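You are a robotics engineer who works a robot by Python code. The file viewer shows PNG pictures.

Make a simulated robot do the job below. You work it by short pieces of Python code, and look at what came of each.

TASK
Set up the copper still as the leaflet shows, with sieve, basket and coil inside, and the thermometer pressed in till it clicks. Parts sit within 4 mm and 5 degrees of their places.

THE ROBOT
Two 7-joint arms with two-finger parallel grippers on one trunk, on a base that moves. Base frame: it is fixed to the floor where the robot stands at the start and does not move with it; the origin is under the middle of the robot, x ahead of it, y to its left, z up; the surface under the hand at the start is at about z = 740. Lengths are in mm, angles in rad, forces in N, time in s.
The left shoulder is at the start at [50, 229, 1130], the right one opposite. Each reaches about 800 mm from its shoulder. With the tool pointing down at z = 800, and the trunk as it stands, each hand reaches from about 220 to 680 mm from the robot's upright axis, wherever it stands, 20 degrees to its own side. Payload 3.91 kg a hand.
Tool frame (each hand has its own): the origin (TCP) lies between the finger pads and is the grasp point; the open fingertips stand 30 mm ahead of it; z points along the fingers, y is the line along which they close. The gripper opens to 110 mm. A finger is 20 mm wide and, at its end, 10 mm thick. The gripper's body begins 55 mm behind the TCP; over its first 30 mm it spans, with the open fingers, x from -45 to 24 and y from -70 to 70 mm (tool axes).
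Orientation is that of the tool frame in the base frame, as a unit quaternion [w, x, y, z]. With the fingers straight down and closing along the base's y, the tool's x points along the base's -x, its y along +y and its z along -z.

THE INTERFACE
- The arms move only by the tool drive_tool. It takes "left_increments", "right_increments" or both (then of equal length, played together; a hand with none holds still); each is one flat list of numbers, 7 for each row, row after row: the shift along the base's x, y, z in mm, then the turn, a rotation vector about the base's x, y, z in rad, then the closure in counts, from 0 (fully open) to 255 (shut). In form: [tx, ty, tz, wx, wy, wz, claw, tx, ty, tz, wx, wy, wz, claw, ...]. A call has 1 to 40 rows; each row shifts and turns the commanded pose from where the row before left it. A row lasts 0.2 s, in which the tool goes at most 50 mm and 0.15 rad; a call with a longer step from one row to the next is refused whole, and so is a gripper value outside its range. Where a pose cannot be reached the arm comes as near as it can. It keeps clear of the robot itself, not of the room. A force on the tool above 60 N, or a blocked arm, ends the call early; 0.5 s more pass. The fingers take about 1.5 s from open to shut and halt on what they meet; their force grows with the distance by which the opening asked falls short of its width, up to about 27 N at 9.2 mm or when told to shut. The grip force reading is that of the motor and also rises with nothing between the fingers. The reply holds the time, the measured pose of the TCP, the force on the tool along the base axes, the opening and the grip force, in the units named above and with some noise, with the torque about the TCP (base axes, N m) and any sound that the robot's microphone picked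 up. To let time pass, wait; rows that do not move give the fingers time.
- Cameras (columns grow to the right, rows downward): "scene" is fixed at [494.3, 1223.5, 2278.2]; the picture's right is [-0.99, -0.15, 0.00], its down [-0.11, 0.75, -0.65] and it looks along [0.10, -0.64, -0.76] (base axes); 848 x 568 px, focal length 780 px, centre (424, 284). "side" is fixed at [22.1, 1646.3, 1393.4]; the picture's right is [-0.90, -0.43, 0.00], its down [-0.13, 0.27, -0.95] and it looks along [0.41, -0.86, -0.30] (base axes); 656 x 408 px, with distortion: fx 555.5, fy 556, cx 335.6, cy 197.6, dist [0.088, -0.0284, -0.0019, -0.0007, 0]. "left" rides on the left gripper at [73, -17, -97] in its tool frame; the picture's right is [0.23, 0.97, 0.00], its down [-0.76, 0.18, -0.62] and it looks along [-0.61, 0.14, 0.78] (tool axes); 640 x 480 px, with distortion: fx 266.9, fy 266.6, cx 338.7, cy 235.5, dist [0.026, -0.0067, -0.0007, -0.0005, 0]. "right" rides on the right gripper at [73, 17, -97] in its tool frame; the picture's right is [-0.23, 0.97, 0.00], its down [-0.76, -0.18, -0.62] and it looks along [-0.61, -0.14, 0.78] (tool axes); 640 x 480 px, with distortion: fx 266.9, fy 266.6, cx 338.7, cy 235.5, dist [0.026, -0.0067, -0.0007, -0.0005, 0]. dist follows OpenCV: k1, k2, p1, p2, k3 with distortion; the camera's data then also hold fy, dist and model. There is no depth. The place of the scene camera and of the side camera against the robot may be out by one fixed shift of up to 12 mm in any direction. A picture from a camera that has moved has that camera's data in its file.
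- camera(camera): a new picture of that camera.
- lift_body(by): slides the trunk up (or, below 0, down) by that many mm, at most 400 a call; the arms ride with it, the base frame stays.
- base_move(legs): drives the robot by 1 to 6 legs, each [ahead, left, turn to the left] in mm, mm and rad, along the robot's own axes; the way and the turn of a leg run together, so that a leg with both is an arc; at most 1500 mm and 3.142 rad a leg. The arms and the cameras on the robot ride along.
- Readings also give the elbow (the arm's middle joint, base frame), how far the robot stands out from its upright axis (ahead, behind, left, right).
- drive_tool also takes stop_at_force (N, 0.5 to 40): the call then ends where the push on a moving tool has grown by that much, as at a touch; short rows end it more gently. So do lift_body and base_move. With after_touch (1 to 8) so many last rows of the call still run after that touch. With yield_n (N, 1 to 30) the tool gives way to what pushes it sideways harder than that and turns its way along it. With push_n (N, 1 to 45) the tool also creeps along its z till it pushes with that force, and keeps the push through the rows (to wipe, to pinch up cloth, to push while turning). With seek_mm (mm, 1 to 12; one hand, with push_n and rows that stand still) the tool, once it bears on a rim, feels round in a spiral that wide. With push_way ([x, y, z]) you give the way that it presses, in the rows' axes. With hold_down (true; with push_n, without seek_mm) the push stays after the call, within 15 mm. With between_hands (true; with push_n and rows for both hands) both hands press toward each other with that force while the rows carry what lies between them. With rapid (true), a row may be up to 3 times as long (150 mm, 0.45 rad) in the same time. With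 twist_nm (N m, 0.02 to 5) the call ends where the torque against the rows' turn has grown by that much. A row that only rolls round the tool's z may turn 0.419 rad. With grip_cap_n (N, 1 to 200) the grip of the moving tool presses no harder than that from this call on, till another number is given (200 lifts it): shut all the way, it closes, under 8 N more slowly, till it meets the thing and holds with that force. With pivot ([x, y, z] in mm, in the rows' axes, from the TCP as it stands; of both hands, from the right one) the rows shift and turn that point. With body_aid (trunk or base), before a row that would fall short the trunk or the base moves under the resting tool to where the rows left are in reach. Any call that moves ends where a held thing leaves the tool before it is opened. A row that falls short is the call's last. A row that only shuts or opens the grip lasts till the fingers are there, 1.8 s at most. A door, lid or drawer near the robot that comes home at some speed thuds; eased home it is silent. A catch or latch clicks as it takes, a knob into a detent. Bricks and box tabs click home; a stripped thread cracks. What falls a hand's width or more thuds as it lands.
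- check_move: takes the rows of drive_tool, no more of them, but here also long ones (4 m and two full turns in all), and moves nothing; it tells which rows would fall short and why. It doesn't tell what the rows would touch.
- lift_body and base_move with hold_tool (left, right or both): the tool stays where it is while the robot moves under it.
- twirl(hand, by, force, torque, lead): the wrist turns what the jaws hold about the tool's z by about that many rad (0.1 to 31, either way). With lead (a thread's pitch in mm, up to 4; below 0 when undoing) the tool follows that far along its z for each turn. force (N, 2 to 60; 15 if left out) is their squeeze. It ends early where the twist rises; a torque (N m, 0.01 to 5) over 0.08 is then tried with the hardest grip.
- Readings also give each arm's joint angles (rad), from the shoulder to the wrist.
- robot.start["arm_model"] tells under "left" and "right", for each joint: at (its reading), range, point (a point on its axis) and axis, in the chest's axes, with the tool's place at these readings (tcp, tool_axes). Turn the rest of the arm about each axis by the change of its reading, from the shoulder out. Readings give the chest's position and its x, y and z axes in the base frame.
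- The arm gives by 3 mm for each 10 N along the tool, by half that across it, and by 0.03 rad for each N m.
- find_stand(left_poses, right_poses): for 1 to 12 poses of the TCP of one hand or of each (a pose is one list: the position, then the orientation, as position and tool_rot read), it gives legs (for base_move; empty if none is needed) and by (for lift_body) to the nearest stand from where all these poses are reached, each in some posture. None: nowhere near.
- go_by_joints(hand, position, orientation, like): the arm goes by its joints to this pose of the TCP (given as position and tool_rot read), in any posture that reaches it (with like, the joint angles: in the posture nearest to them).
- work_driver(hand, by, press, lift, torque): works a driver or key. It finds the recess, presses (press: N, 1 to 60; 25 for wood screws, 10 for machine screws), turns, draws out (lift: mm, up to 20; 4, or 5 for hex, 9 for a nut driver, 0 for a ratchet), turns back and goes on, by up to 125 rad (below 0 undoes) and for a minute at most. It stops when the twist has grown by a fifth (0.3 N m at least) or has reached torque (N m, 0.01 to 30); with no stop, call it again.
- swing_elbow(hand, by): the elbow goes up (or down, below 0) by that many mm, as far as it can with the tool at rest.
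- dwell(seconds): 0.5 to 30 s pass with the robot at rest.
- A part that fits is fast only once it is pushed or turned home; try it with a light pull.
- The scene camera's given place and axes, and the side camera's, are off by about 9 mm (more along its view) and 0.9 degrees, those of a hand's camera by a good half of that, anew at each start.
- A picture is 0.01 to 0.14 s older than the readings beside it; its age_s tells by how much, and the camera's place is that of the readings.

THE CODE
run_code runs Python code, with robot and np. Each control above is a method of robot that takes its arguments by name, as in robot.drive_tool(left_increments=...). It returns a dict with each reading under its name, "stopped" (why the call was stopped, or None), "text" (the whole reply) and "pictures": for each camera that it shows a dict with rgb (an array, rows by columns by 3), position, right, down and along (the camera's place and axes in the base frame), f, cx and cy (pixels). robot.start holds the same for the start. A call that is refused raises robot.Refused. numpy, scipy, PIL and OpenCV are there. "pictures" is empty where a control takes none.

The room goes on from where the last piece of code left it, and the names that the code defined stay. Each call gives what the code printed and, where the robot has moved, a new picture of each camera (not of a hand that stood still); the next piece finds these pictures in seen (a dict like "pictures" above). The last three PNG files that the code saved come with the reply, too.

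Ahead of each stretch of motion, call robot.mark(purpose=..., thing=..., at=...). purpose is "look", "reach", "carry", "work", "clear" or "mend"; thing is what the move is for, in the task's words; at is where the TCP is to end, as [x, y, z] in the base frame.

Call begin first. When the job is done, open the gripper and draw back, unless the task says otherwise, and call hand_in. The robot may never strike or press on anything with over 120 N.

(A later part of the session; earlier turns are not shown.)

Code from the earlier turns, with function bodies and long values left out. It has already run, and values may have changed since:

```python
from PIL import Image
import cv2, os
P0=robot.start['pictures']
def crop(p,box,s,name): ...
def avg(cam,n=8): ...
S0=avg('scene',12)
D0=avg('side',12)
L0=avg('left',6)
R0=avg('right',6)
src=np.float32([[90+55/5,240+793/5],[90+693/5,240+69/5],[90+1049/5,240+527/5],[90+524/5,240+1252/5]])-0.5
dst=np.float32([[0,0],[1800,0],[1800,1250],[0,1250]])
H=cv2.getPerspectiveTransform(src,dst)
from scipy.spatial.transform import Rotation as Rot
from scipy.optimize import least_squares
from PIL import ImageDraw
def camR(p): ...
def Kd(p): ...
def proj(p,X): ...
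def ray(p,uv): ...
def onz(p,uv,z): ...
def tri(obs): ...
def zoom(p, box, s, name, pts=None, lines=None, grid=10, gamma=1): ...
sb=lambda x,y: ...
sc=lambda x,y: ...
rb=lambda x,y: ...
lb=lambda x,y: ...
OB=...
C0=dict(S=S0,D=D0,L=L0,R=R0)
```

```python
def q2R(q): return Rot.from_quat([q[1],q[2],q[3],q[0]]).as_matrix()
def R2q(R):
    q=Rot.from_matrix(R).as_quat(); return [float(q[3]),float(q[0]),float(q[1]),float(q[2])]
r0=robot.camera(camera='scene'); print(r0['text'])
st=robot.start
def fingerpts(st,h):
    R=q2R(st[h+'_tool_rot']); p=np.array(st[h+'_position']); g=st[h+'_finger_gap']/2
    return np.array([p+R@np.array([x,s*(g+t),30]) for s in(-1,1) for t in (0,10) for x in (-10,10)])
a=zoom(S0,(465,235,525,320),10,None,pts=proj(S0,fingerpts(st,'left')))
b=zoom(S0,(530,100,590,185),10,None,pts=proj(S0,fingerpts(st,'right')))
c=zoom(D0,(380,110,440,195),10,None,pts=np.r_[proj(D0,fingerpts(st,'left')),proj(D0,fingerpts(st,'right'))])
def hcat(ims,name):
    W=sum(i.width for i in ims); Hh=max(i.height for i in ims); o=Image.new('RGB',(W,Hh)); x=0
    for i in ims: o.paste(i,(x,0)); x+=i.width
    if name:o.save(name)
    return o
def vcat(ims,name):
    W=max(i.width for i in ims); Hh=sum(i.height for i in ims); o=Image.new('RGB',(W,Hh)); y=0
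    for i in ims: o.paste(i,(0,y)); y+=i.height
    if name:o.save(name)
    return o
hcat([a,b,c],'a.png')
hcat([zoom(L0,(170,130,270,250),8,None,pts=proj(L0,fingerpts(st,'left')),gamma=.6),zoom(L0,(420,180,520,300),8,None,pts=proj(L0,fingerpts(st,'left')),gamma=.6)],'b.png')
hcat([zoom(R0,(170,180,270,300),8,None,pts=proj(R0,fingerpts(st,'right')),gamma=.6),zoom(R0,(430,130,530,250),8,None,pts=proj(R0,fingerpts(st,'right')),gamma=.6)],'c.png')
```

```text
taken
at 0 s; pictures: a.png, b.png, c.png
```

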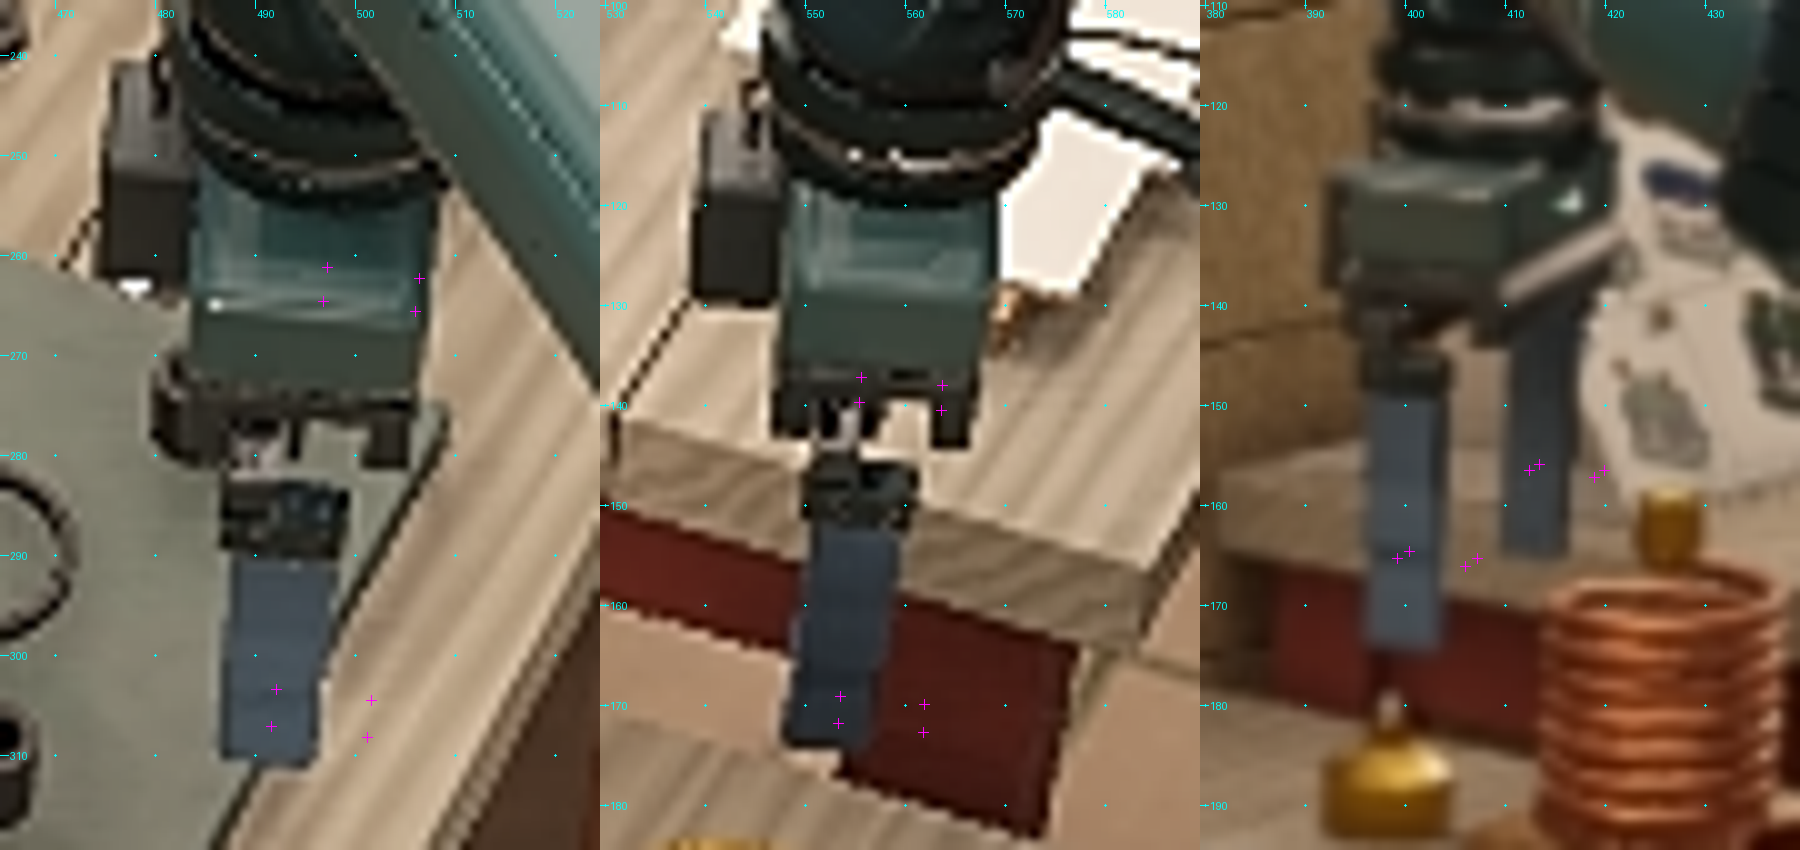

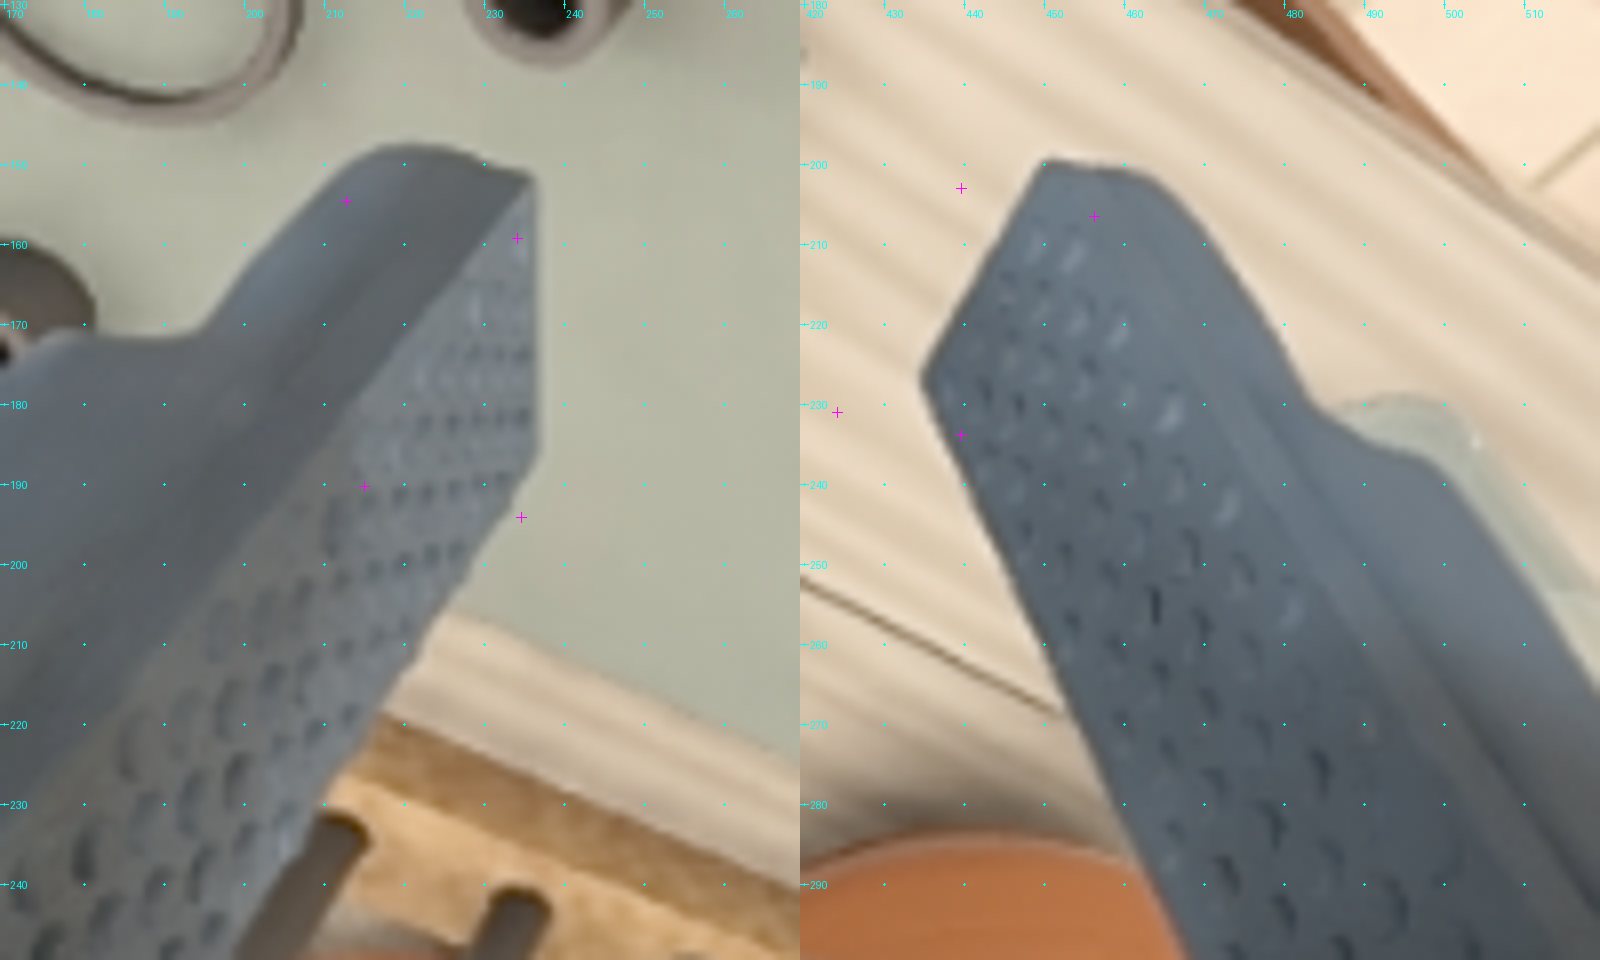

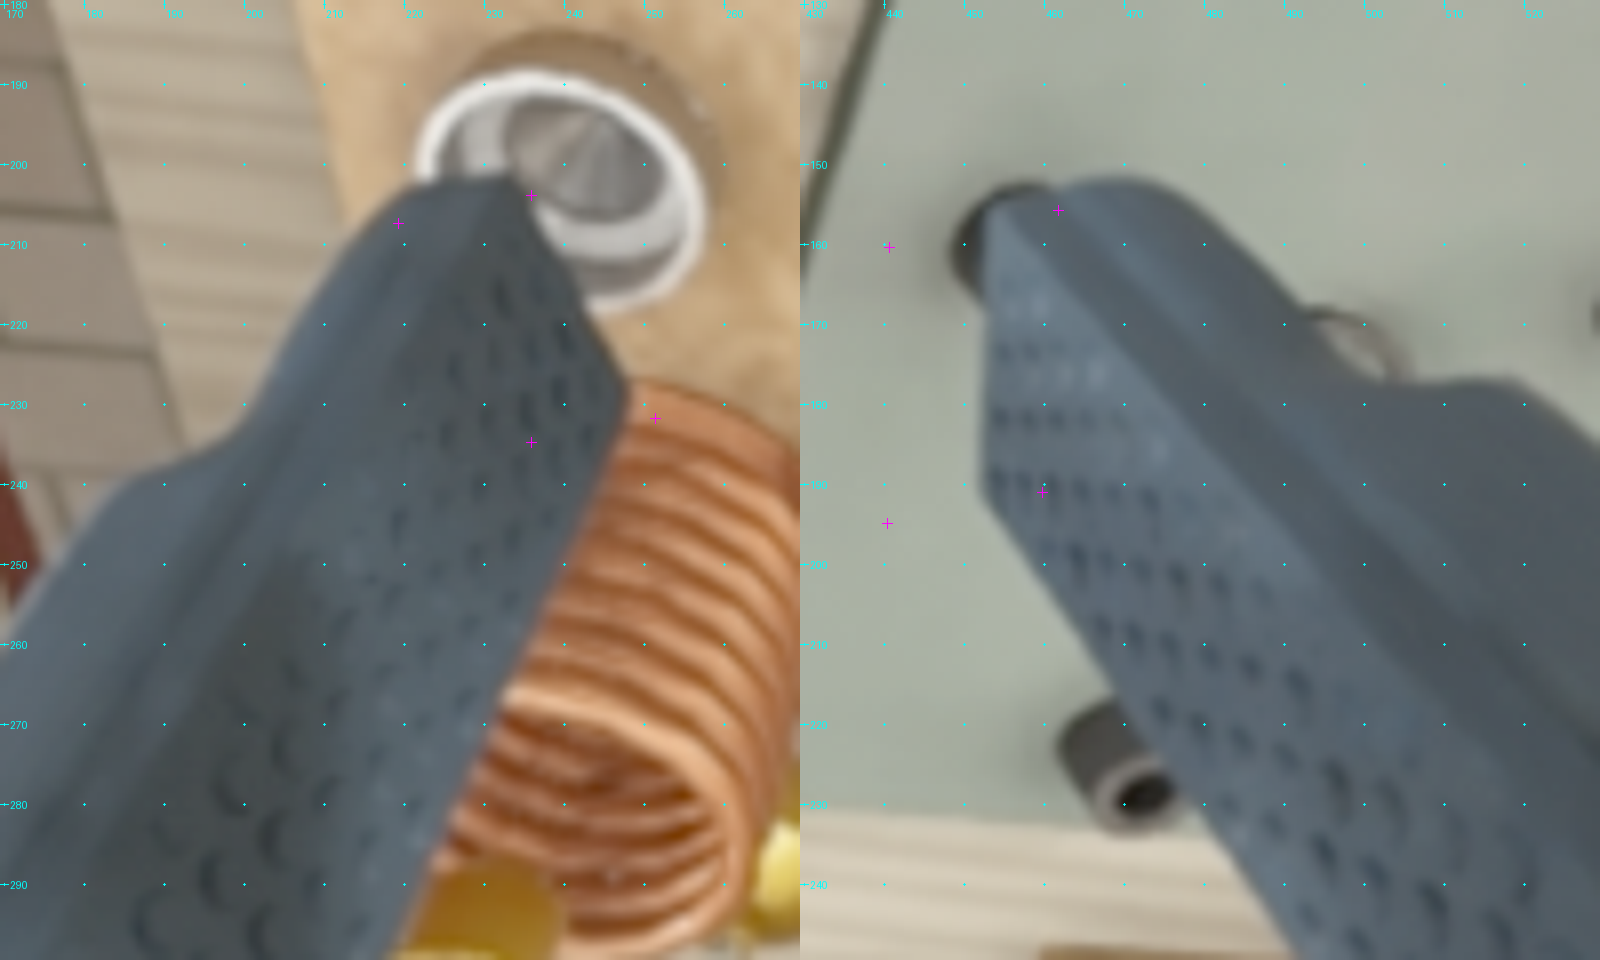

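```python
for i in range(3):
    for h in('left','right'):
        p=robot.camera(camera=h); q=p['pictures'][h]; print(h,q['position'],q['right']*1000,q['along']*1000,list(p.keys()))
print(L0['position'],R0['position'])
```

```text
left [ 424.4  113.9 1142.4] [-228.5  973.5    1.1] [ 607.7  143.6 -781.1] ['stopped', 'text', 'taken', 'pictures']
right [ 317.8 -261.9 1170.5] [227.2 973.9   0.3] [ 606.2 -141.2 -782.7] ['stopped', 'text', 'taken', 'pictures']
left [ 424.4  113.9 1142.4] [-228.5  973.5    1.1] [ 607.7  143.6 -781.1] ['stopped', 'text', 'taken', 'pictures']
right [ 317.8 -261.9 1170.5] [227.2 973.9   0.3] [ 606.2 -141.2 -782.7] ['stopped', 'text', 'taken', 'pictures']
left [ 424.4  113.9 1142.4] [-228.5  973.5    1.1] [ 607.7  143.6 -781.1] ['stopped', 'text', 'taken', 'pictures']
right [ 317.8 -261.9 1170.5] [227.2 973.9   0.3] [ 606.2 -141.2 -782.7] ['stopped', 'text', 'taken', 'pictures']
[ 424.4  113.9 1142.4] [ 317.8 -261.9 1170.5]
at 0 s; pictures: none, as the robot has not moved
```

```python
CAL={k:np.zeros(6) for k in('scene','side','left','right')}
for p,n in((S0,'scene'),(D0,'side'),(L0,'left'),(R0,'right')): p['cam']=n
def fix(p,cal=None):
    c=(CAL if cal is None else cal)[p['cam']]; R=camR(p); q=dict(p)
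    q['position']=np.array(p['position'])+R.T@c[:3]
    R2=Rot.from_rotvec(c[3:]).as_matrix()@R
    q['right'],q['down'],q['along']=R2; return q
def toolcam(h):
    s=1 if h=='right' else -1
    p=dict(L0); p['cam']=h; p['position']=np.array([73.4,17.3*s,-96.8])
    a=np.array([-0.607,-0.1425*s,0.782]); r=np.array([-0.228*s,0.9737,0]); a/=np.linalg.norm(a); r=r-a*(a@r); r/=np.linalg.norm(r)
    p['right'],p['down'],p['along']=r,np.cross(a,r),a; return p
TC={h:toolcam(h) for h in('left','right')}
print(TC['left']['down'],TC['right']['down'])
FT={'left':[((1,-1),(236.3,151.3)),((-1,-1),(236.7,186.3)),((1,1),(449.8,199.2)),((-1,1),(434.4,226.8))],
    'right':[((1,-1),(233.8,201.2)),((-1,-1),(248.3,228.6)),((1,1),(452.6,155.2)),((-1,1),(451.9,190.6))]}
fl=fingerpts(st,'left'); fr=fingerpts(st,'right')
KN=[('S',fl[6],(486.5,310.3)),('S',fl[7],(496.0,311.3)),('S',fr[6],(547.7,173.7)),('S',fr[7],(556,174.7)),('D',(fl[6]+fl[7])/2,(399.9,174.5)),('D',(fl[0]+fl[1])/2,(412.8,165))]
groups={'sock':['sA','sB','sC','sD','sE','sF'],'ring':['ringR','ringL'],'bolt':['boltL','boltR'],'plate':['cFR','cFL','cNL','cNR'],'ear':['ear%d'%i for i in range(1,7)]}
names=list(OB); X0=np.array([tri([(C0[c],uv) for c,uv in OB[k].items()])[0] for k in names])
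cams=['scene','side','left','right']
def res(v):
    cal={c:v[6*i:6*i+6]*np.array([1,1,1,.001,.001,.001]) for i,c in enumerate(cams)}
    fz,fw,fg=v[24:27]; X=v[27:].reshape(-1,3); C={k:fix(p,cal) for k,p in C0.items()}; r=[]
    for k,x in zip(names,X):
        for c,uv in OB[k].items(): r+=list((proj(C[c],x)[0]-uv)/0.5)
    for g,m in groups.items():
        z=X[[names.index(k) for k in m],2]; r+=list((z-z.mean())/0.3)
    for h in FT:
        t=fix(TC[h],cal)
        for (sx,sy),uv in FT[h]: r+=list((proj(t,[sx*(10+fw),sy*(55+fg),30+fz])[0]-uv)/0.5)
    for c,x,uv in KN: r+=list((proj(C[c],x)[0]-uv)/0.7)
    for i,c in enumerate(cams): r+=list(v[6*i:6*i+3]/(10 if i<2 else 3.5))+list(v[6*i+3:6*i+6]/(10 if i<2 else 6))
    r+=[fz/1,fw/.5,fg/.5]
    return np.array(r)
s=least_squares(res,np.r_[np.zeros(27),X0.ravel()],loss='soft_l1'); v=s.x
print(s.cost,len(s.fun),np.abs(s.fun).max())
for i,c in enumerate(cams): CAL[c]=v[6*i:6*i+6]*np.array([1,1,1,.001,.001,.001]); print(c,v[6*i:6*i+6])
print(v[24:27]); PT=dict(zip(names,v[27:].reshape(-1,3)))
for k in names: print(k,PT[k],np.round(np.concatenate([proj(fix(C0[c]),PT[k])[0]-uv for c,uv in OB[k].items()]),1))
```

```text
[-0.76  0.18 -0.62] [-0.76 -0.18 -0.62]
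30.460050002299525 217 2.9785407746321084
scene [  6.25  -6.25  -1.29  -0.74  -2.8  -11.83]
side [ 0.93 -8.14 -2.6  -9.18 -4.85  6.37]
left [-3.23  2.56  4.7   1.19 -0.47  6.67]
right [-1.83  1.27  7.21 -3.29 -5.39  6.09]
[-0.52 -0.58  0.55]
sA [658.13 -94.37 777.39] [ 0.1  0.1  0.1  0.1 -0.4  1.3  0.2 -0.7]
sB [ 527.71 -120.72  777.44] [0.1 0.  0.  0. ]
sC [569.15   6.3  777.43] [ 0.1  0.5 -0.1 -0.2 -0.1  0.1]
sD [602.49 106.89 777.49] [ 0.1  0.4 -0.2  0.2 -0.2 -0. ]
sE [732.4  135.01 777.43] [ 0.1  0.7 -0.  -0.4 -0.2  0.1]
sF [643.83 233.6  777.44] [ 0.2  0.2 -0.1 -0.1 -0.1  0.1]
ringR [584.38 -70.09 759.63] [ 0.2 -0.1  0.2  0.1  0.   0.1]
ringL [659.42 158.65 759.64] [ 0.  -0.1  0.1  0.3  0.   0.1]
boltL [695.64 270.57 745.78] [-0.2 -0.1  0.1  0.1  0.  -0.1]
boltR [ 549.66 -180.25  745.73] [-0.1  0.2  0.1 -0.2]
cFR [ 652.24 -198.61  754.65] [ 0.1 -0.3  0.3 -0.  -0.3 -0. ]
cFL [788.79 226.58 754.59] [-0.3 -0.4 -0.1 -0.2  0.3 -0.4]
cNL [601.63 285.98 754.6 ] [-0.3 -0.1  0.  -0.1  0.1 -0.2]
cNR [ 463.04 -139.75  754.58] [ 0.4 -0.1  0.1  0.1]
sieveknob [ 390.78 -469.77  763.79] [-0.2  0.2 -0.5 -0.3 -0.1 -0.2]
coiltop [ 618.95 -509.69  903.64] [ 0.1  0.6 -0.2 -0.1 -0.1  0.1]
burnertip [ 742.21 -532.99  799.06] [ 0.1 -1.5 -0.1  0.3  0.2 -0.1]
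ear1 [ 599.32 -269.18  745.8 ] [ 0.3 -0.2  0.6  0.1  0.2 -0.  -0.1  0.4]
ear2 [ 726.67 -309.71  745.8 ] [-0.4 -0.2 -1.1  0.1 -0.1 -0.8  0.2  0.1]
ear3 [ 626.78 -399.81  745.79] [ 0.1  0.2 -0.1  0.1]
ear4 [ 769.33 -439.01  745.78] [-0.1  0.2  0.2 -0.3 -0.   0.1]
ear5 [ 812.74 -312.2   745.76] [ 0.1  0.1 -0.2  0.2  0.2 -0.1]
ear6 [ 900.94 -413.57  745.81] [-0.1 -0.3  0.1 -0.2]
funnel [ 514.5  -475.98  784.52] [-0. -0.  0. -0.]
coltop [ 473.86 -291.66  832.62] [1.4 0.3 0.1 0.2]
at 0 s; pictures: none, as the robot has not moved
```

```python
S=fix(S0); D=fix(D0); L=fix(L0); R=fix(R0)
ev=(PT['cFL']-PT['cFR']+PT['cNL']-PT['cNR']); ev[2]=0; ev/=np.linalg.norm(ev); eu=np.array([ev[1],-ev[0],0]); ez=np.array([0,0,1.])
YAW=np.arctan2(eu[1],eu[0]); print(eu,ev,np.degrees(YAW))
def T(X): X=np.array(X,float); return np.stack([X@eu,X@ev,X@ez],-1)
def B(u,v=None,z=None):
    if v is None: u,v,z=u
    return u*eu+v*ev+z*ez
for k in names: print(k,T(PT[k]))
def ortho(p,z,ur,vr,s,name=None,grid=50):
    U,V=np.meshgrid(np.arange(ur[1],ur[0],-1/s),np.arange(vr[1],vr[0],-1/s),indexing='ij')
    X=U[...,None]*eu+V[...,None]*ev+z*ez
    uv=proj(p,X.reshape(-1,3)).reshape(U.shape+(2,)).astype(np.float32)
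    dep=(X-p['position'])@p['along']; uv[dep<1]=-10
    im=Image.fromarray(cv2.remap(p['rgb'],uv[...,0],uv[...,1],cv2.INTER_CUBIC)); d=ImageDraw.Draw(im)
    if grid:
        for u in range(int(-(-ur[0]//grid)*grid),int(ur[1]),grid):
            y=(ur[1]-u)*s; d.text((2,y-5),str(u),fill=(0,255,255))
            for v_ in range(int(-(-vr[0]//grid)*grid),int(vr[1]),grid):
                x=(vr[1]-v_)*s; d.ellipse([x-1,y-1,x+1,y+1],fill=(0,255,255))
        for v_ in range(int(-(-vr[0]//grid)*grid),int(vr[1]),grid): d.text(((vr[1]-v_)*s-8,2),str(v_),fill=(0,255,255))
    if name: im.save(name)
    return im
ortho(S,741,(200,1200),(-450,1000),1.25,'a.png')
zoom(S0,(235,340,415,505),8,'b.png')
zoom(S0,(245,195,415,375),8,'c.png')
```

```text
[ 0.95 -0.31  0.  ] [0.31 0.95 0.  ] -17.918424686899495
sA [655.24 112.69 777.39]
sB [539.25  47.49 777.44]
sC [539.61 181.1  777.43]
sD [540.38 287.07 777.49]
sE [655.34 353.79 777.43]
sF [540.73 420.35 777.44]
ringR [577.6  113.1  759.63]
ringL [578.63 353.83 759.64]
boltL [578.65 471.47 745.78]
boltR [578.45  -2.4  745.73]
cFR [681.71  11.69 754.65]
cFL [680.82 458.27 754.59]
cNL [484.47 457.21 754.6 ]
cNR [483.57   9.49 754.58]
sieveknob [ 516.36 -326.76  763.79]
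coiltop [ 745.74 -294.54  903.64]
burnertip [ 870.19 -278.78  799.06]
ear1 [653.07 -71.74 745.8 ]
ear2 [786.71 -71.12 745.8 ]
ear3 [ 719.39 -187.58  745.79]
ear4 [ 867.08 -181.02  745.78]
ear5 [869.37 -47.01 745.76]
ear6 [ 984.48 -116.32  745.81]
funnel [ 635.99 -294.6   784.52]
coltop [ 540.61 -131.73  832.62]
at 0 s; pictures: a.png, b.png, c.png
```

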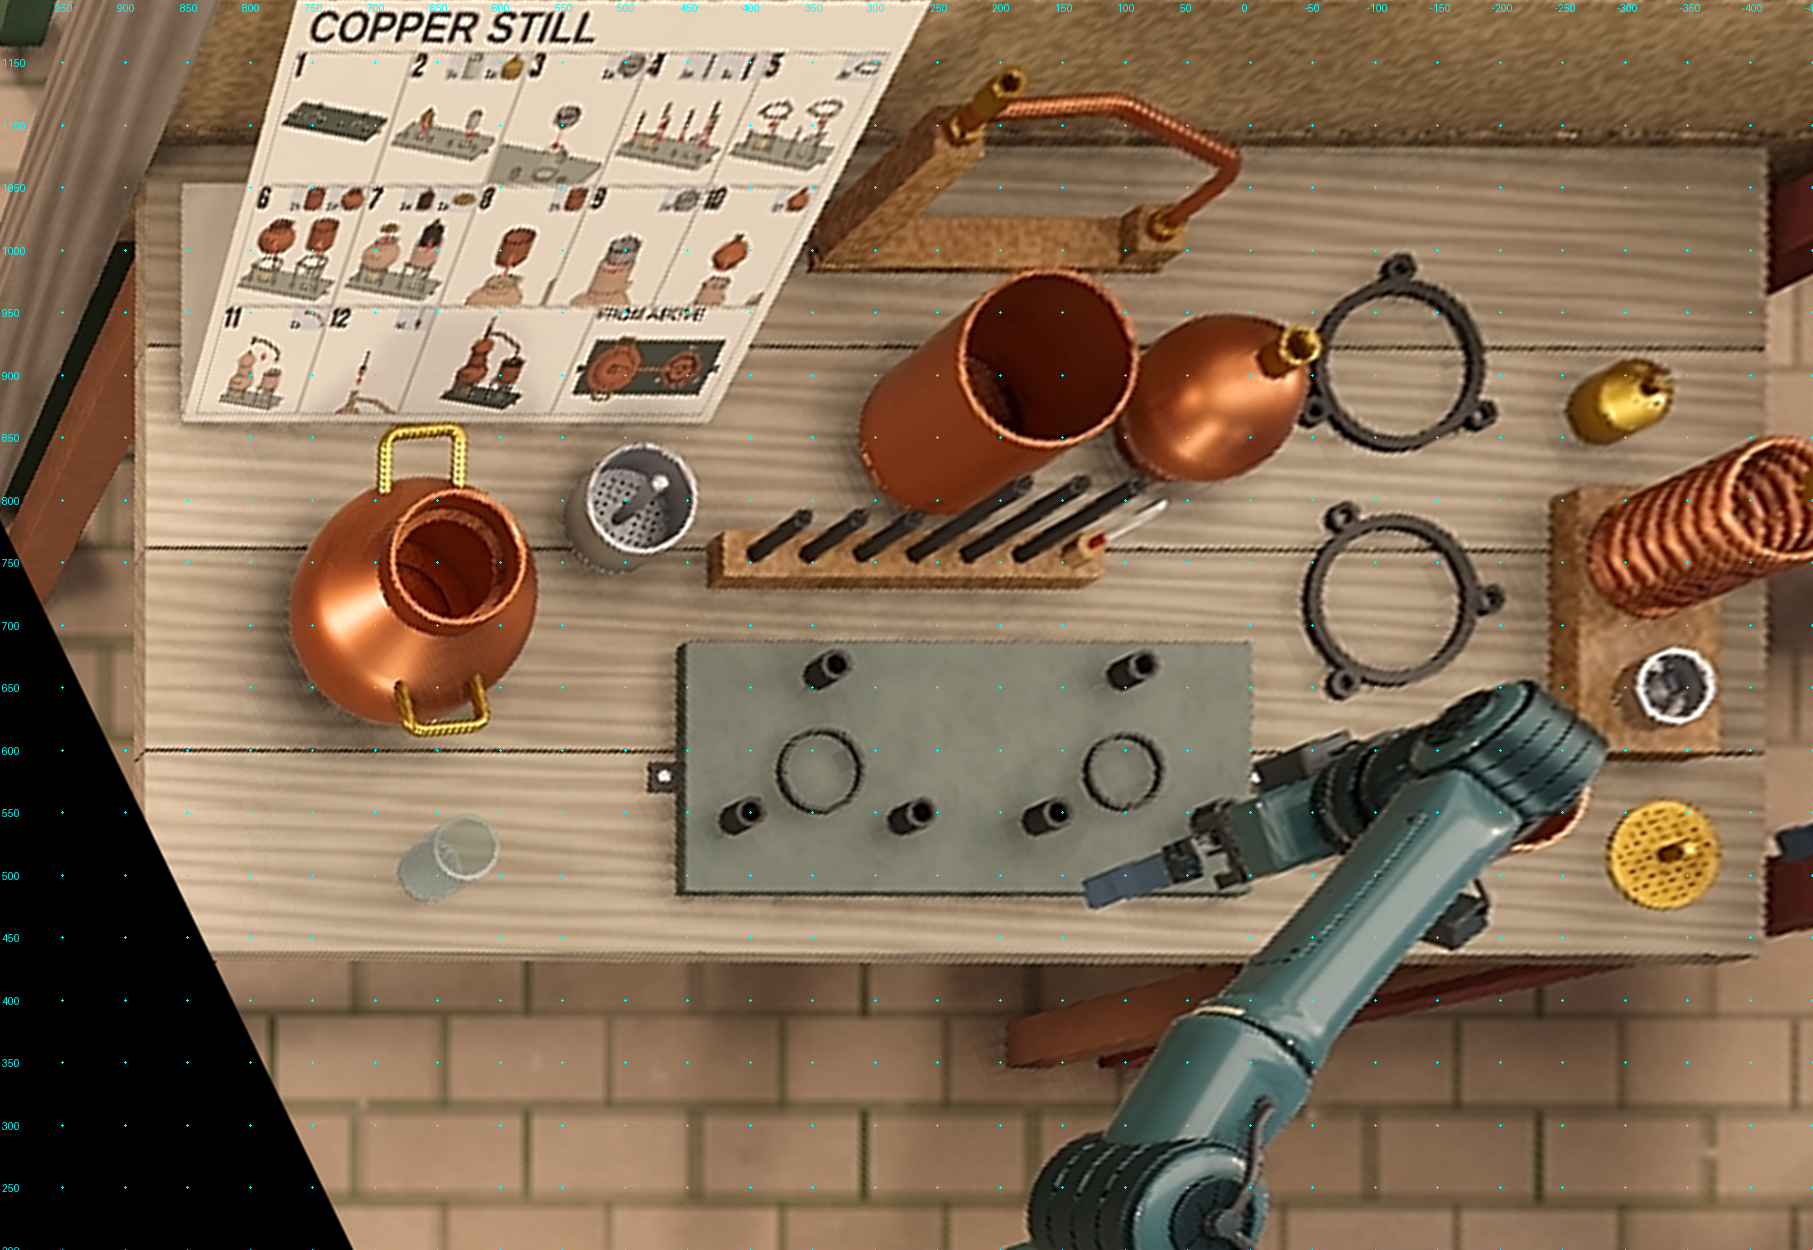

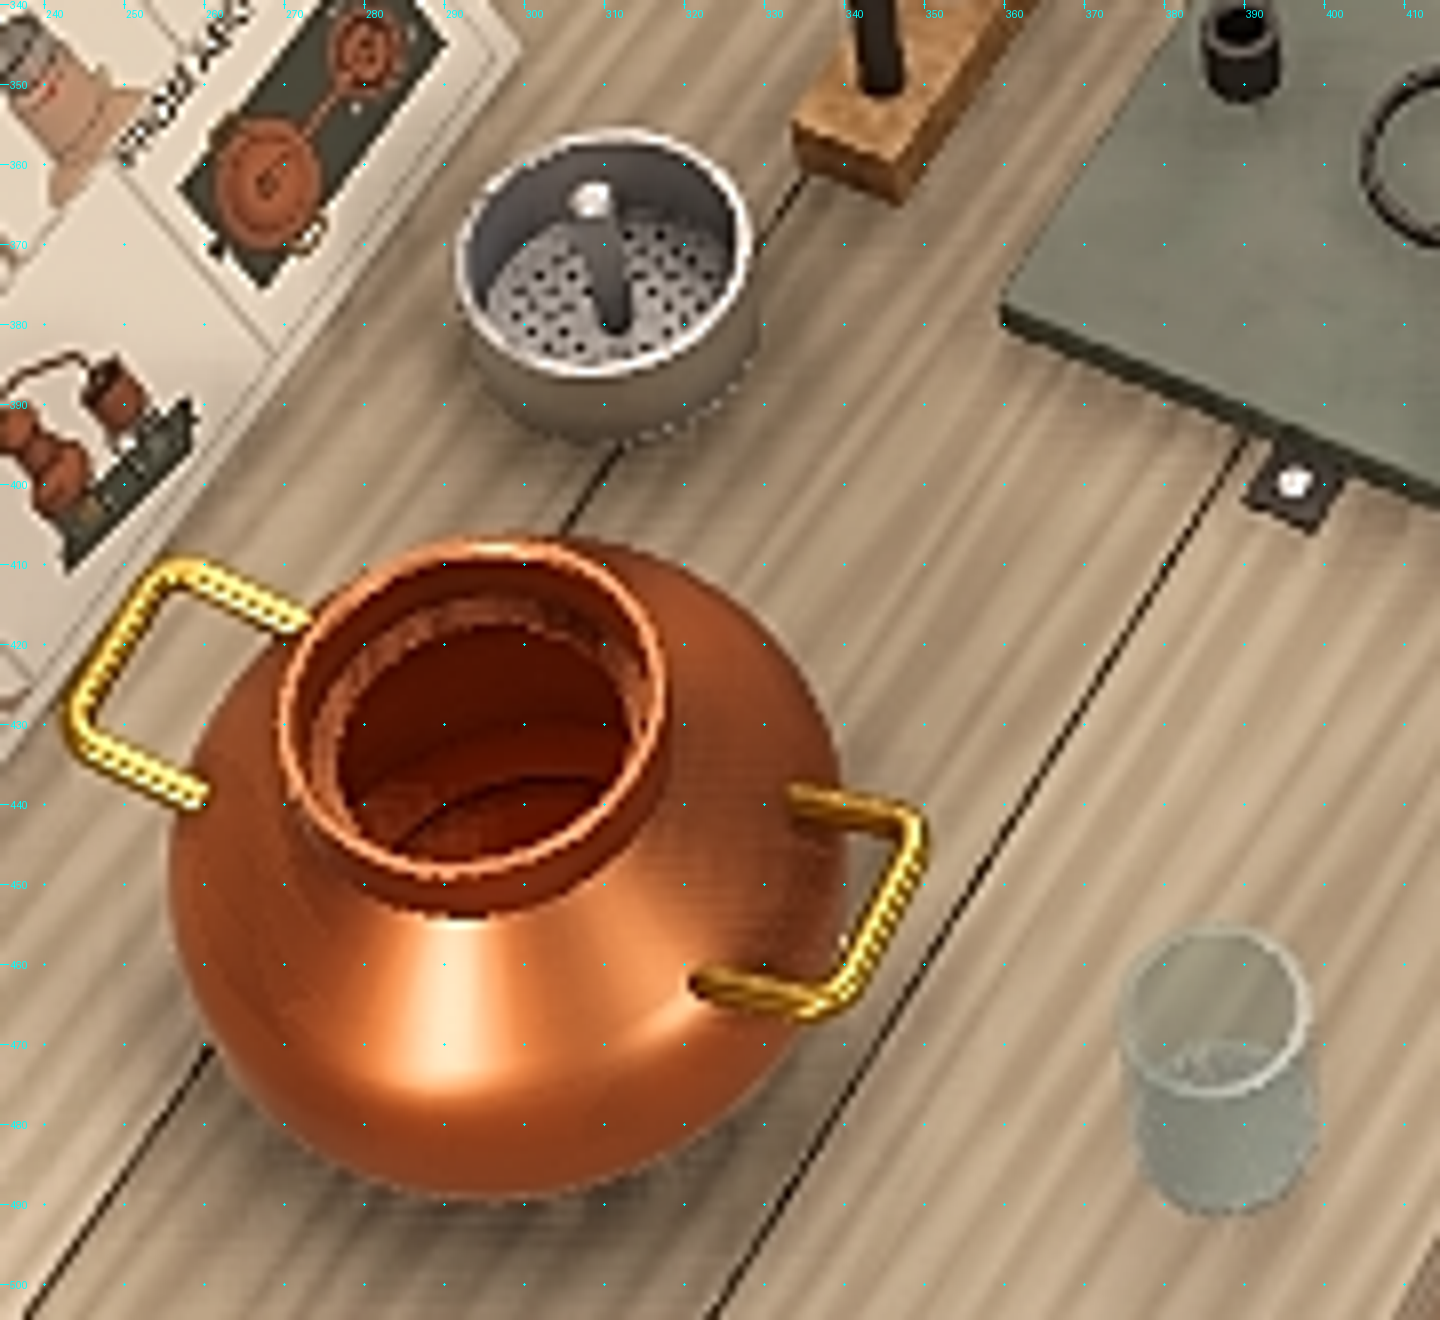

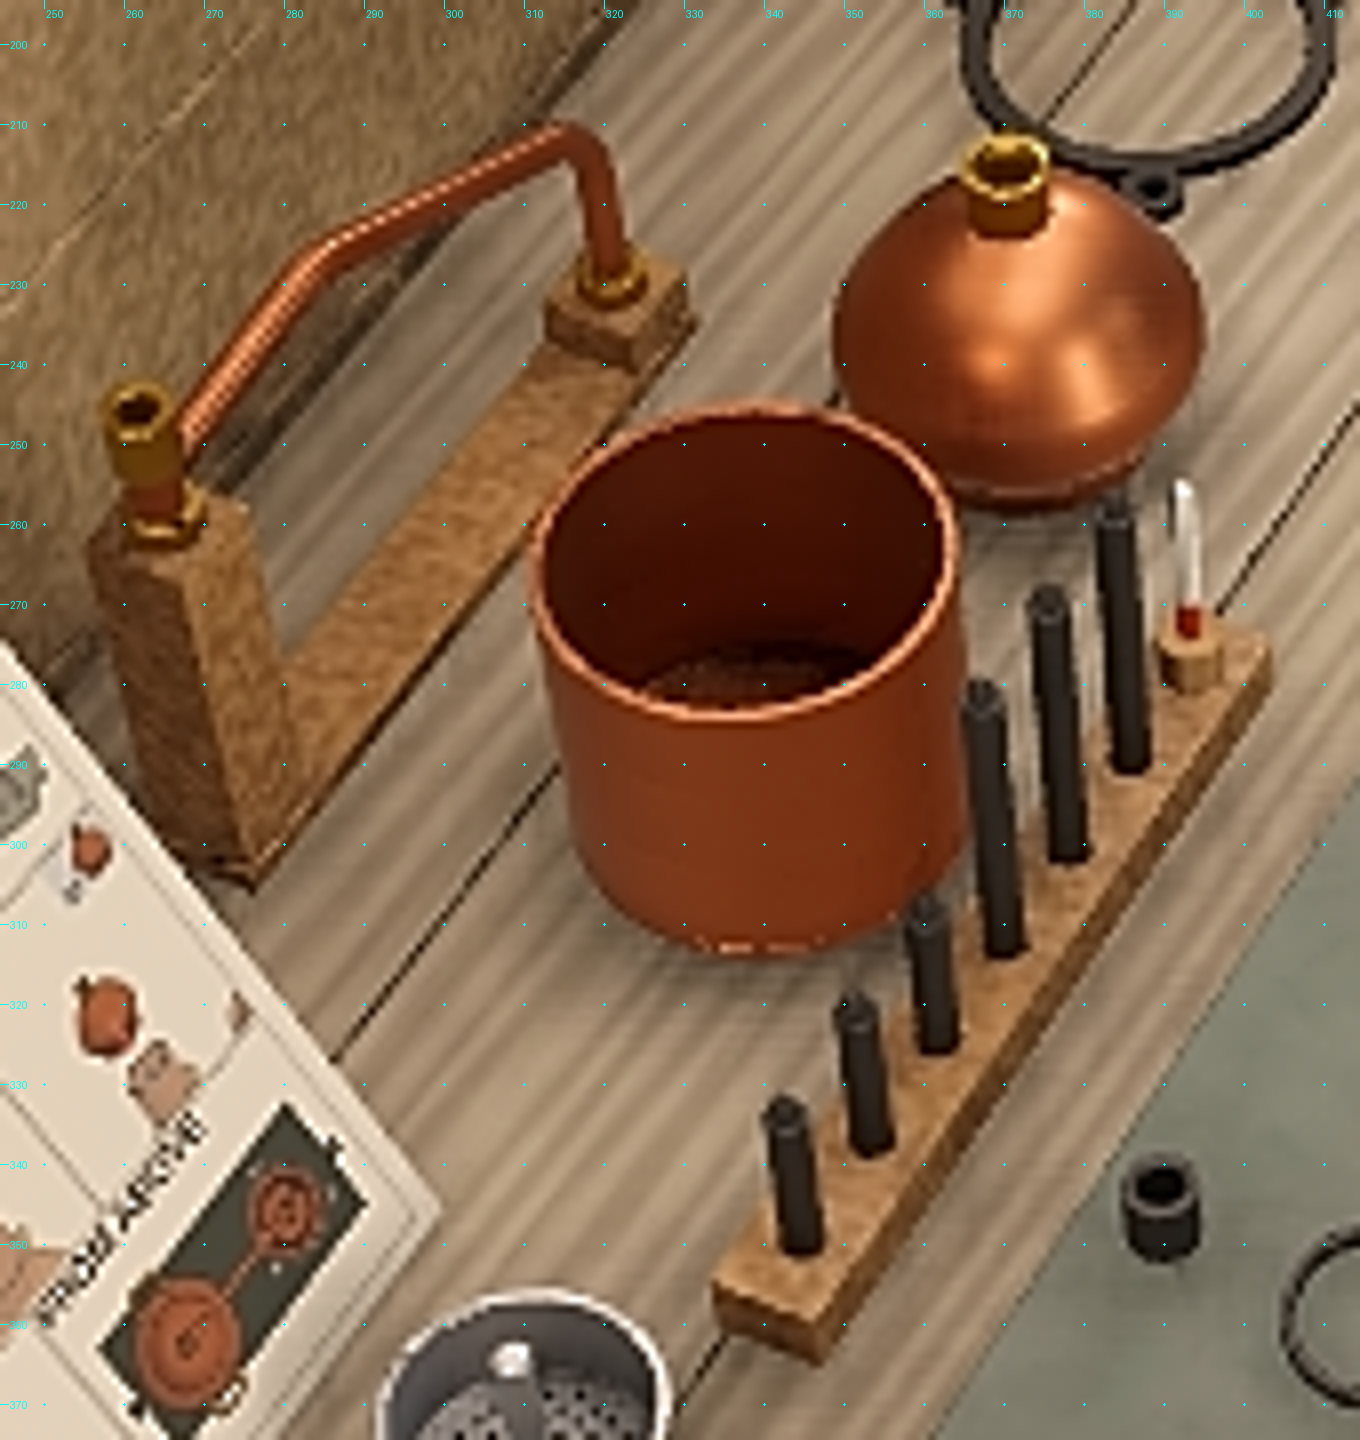

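```python
zoom(D0,(195,205,325,305),12,'a.png')
zoom(D0,(250,155,380,255),12,'b.png')
vcat([zoom(D0,(370,150,510,235),11,None),zoom(S0,(405,122,570,215),9,None)],'c.png')
```

```text
at 0 s; pictures: a.png, b.png, c.png
```

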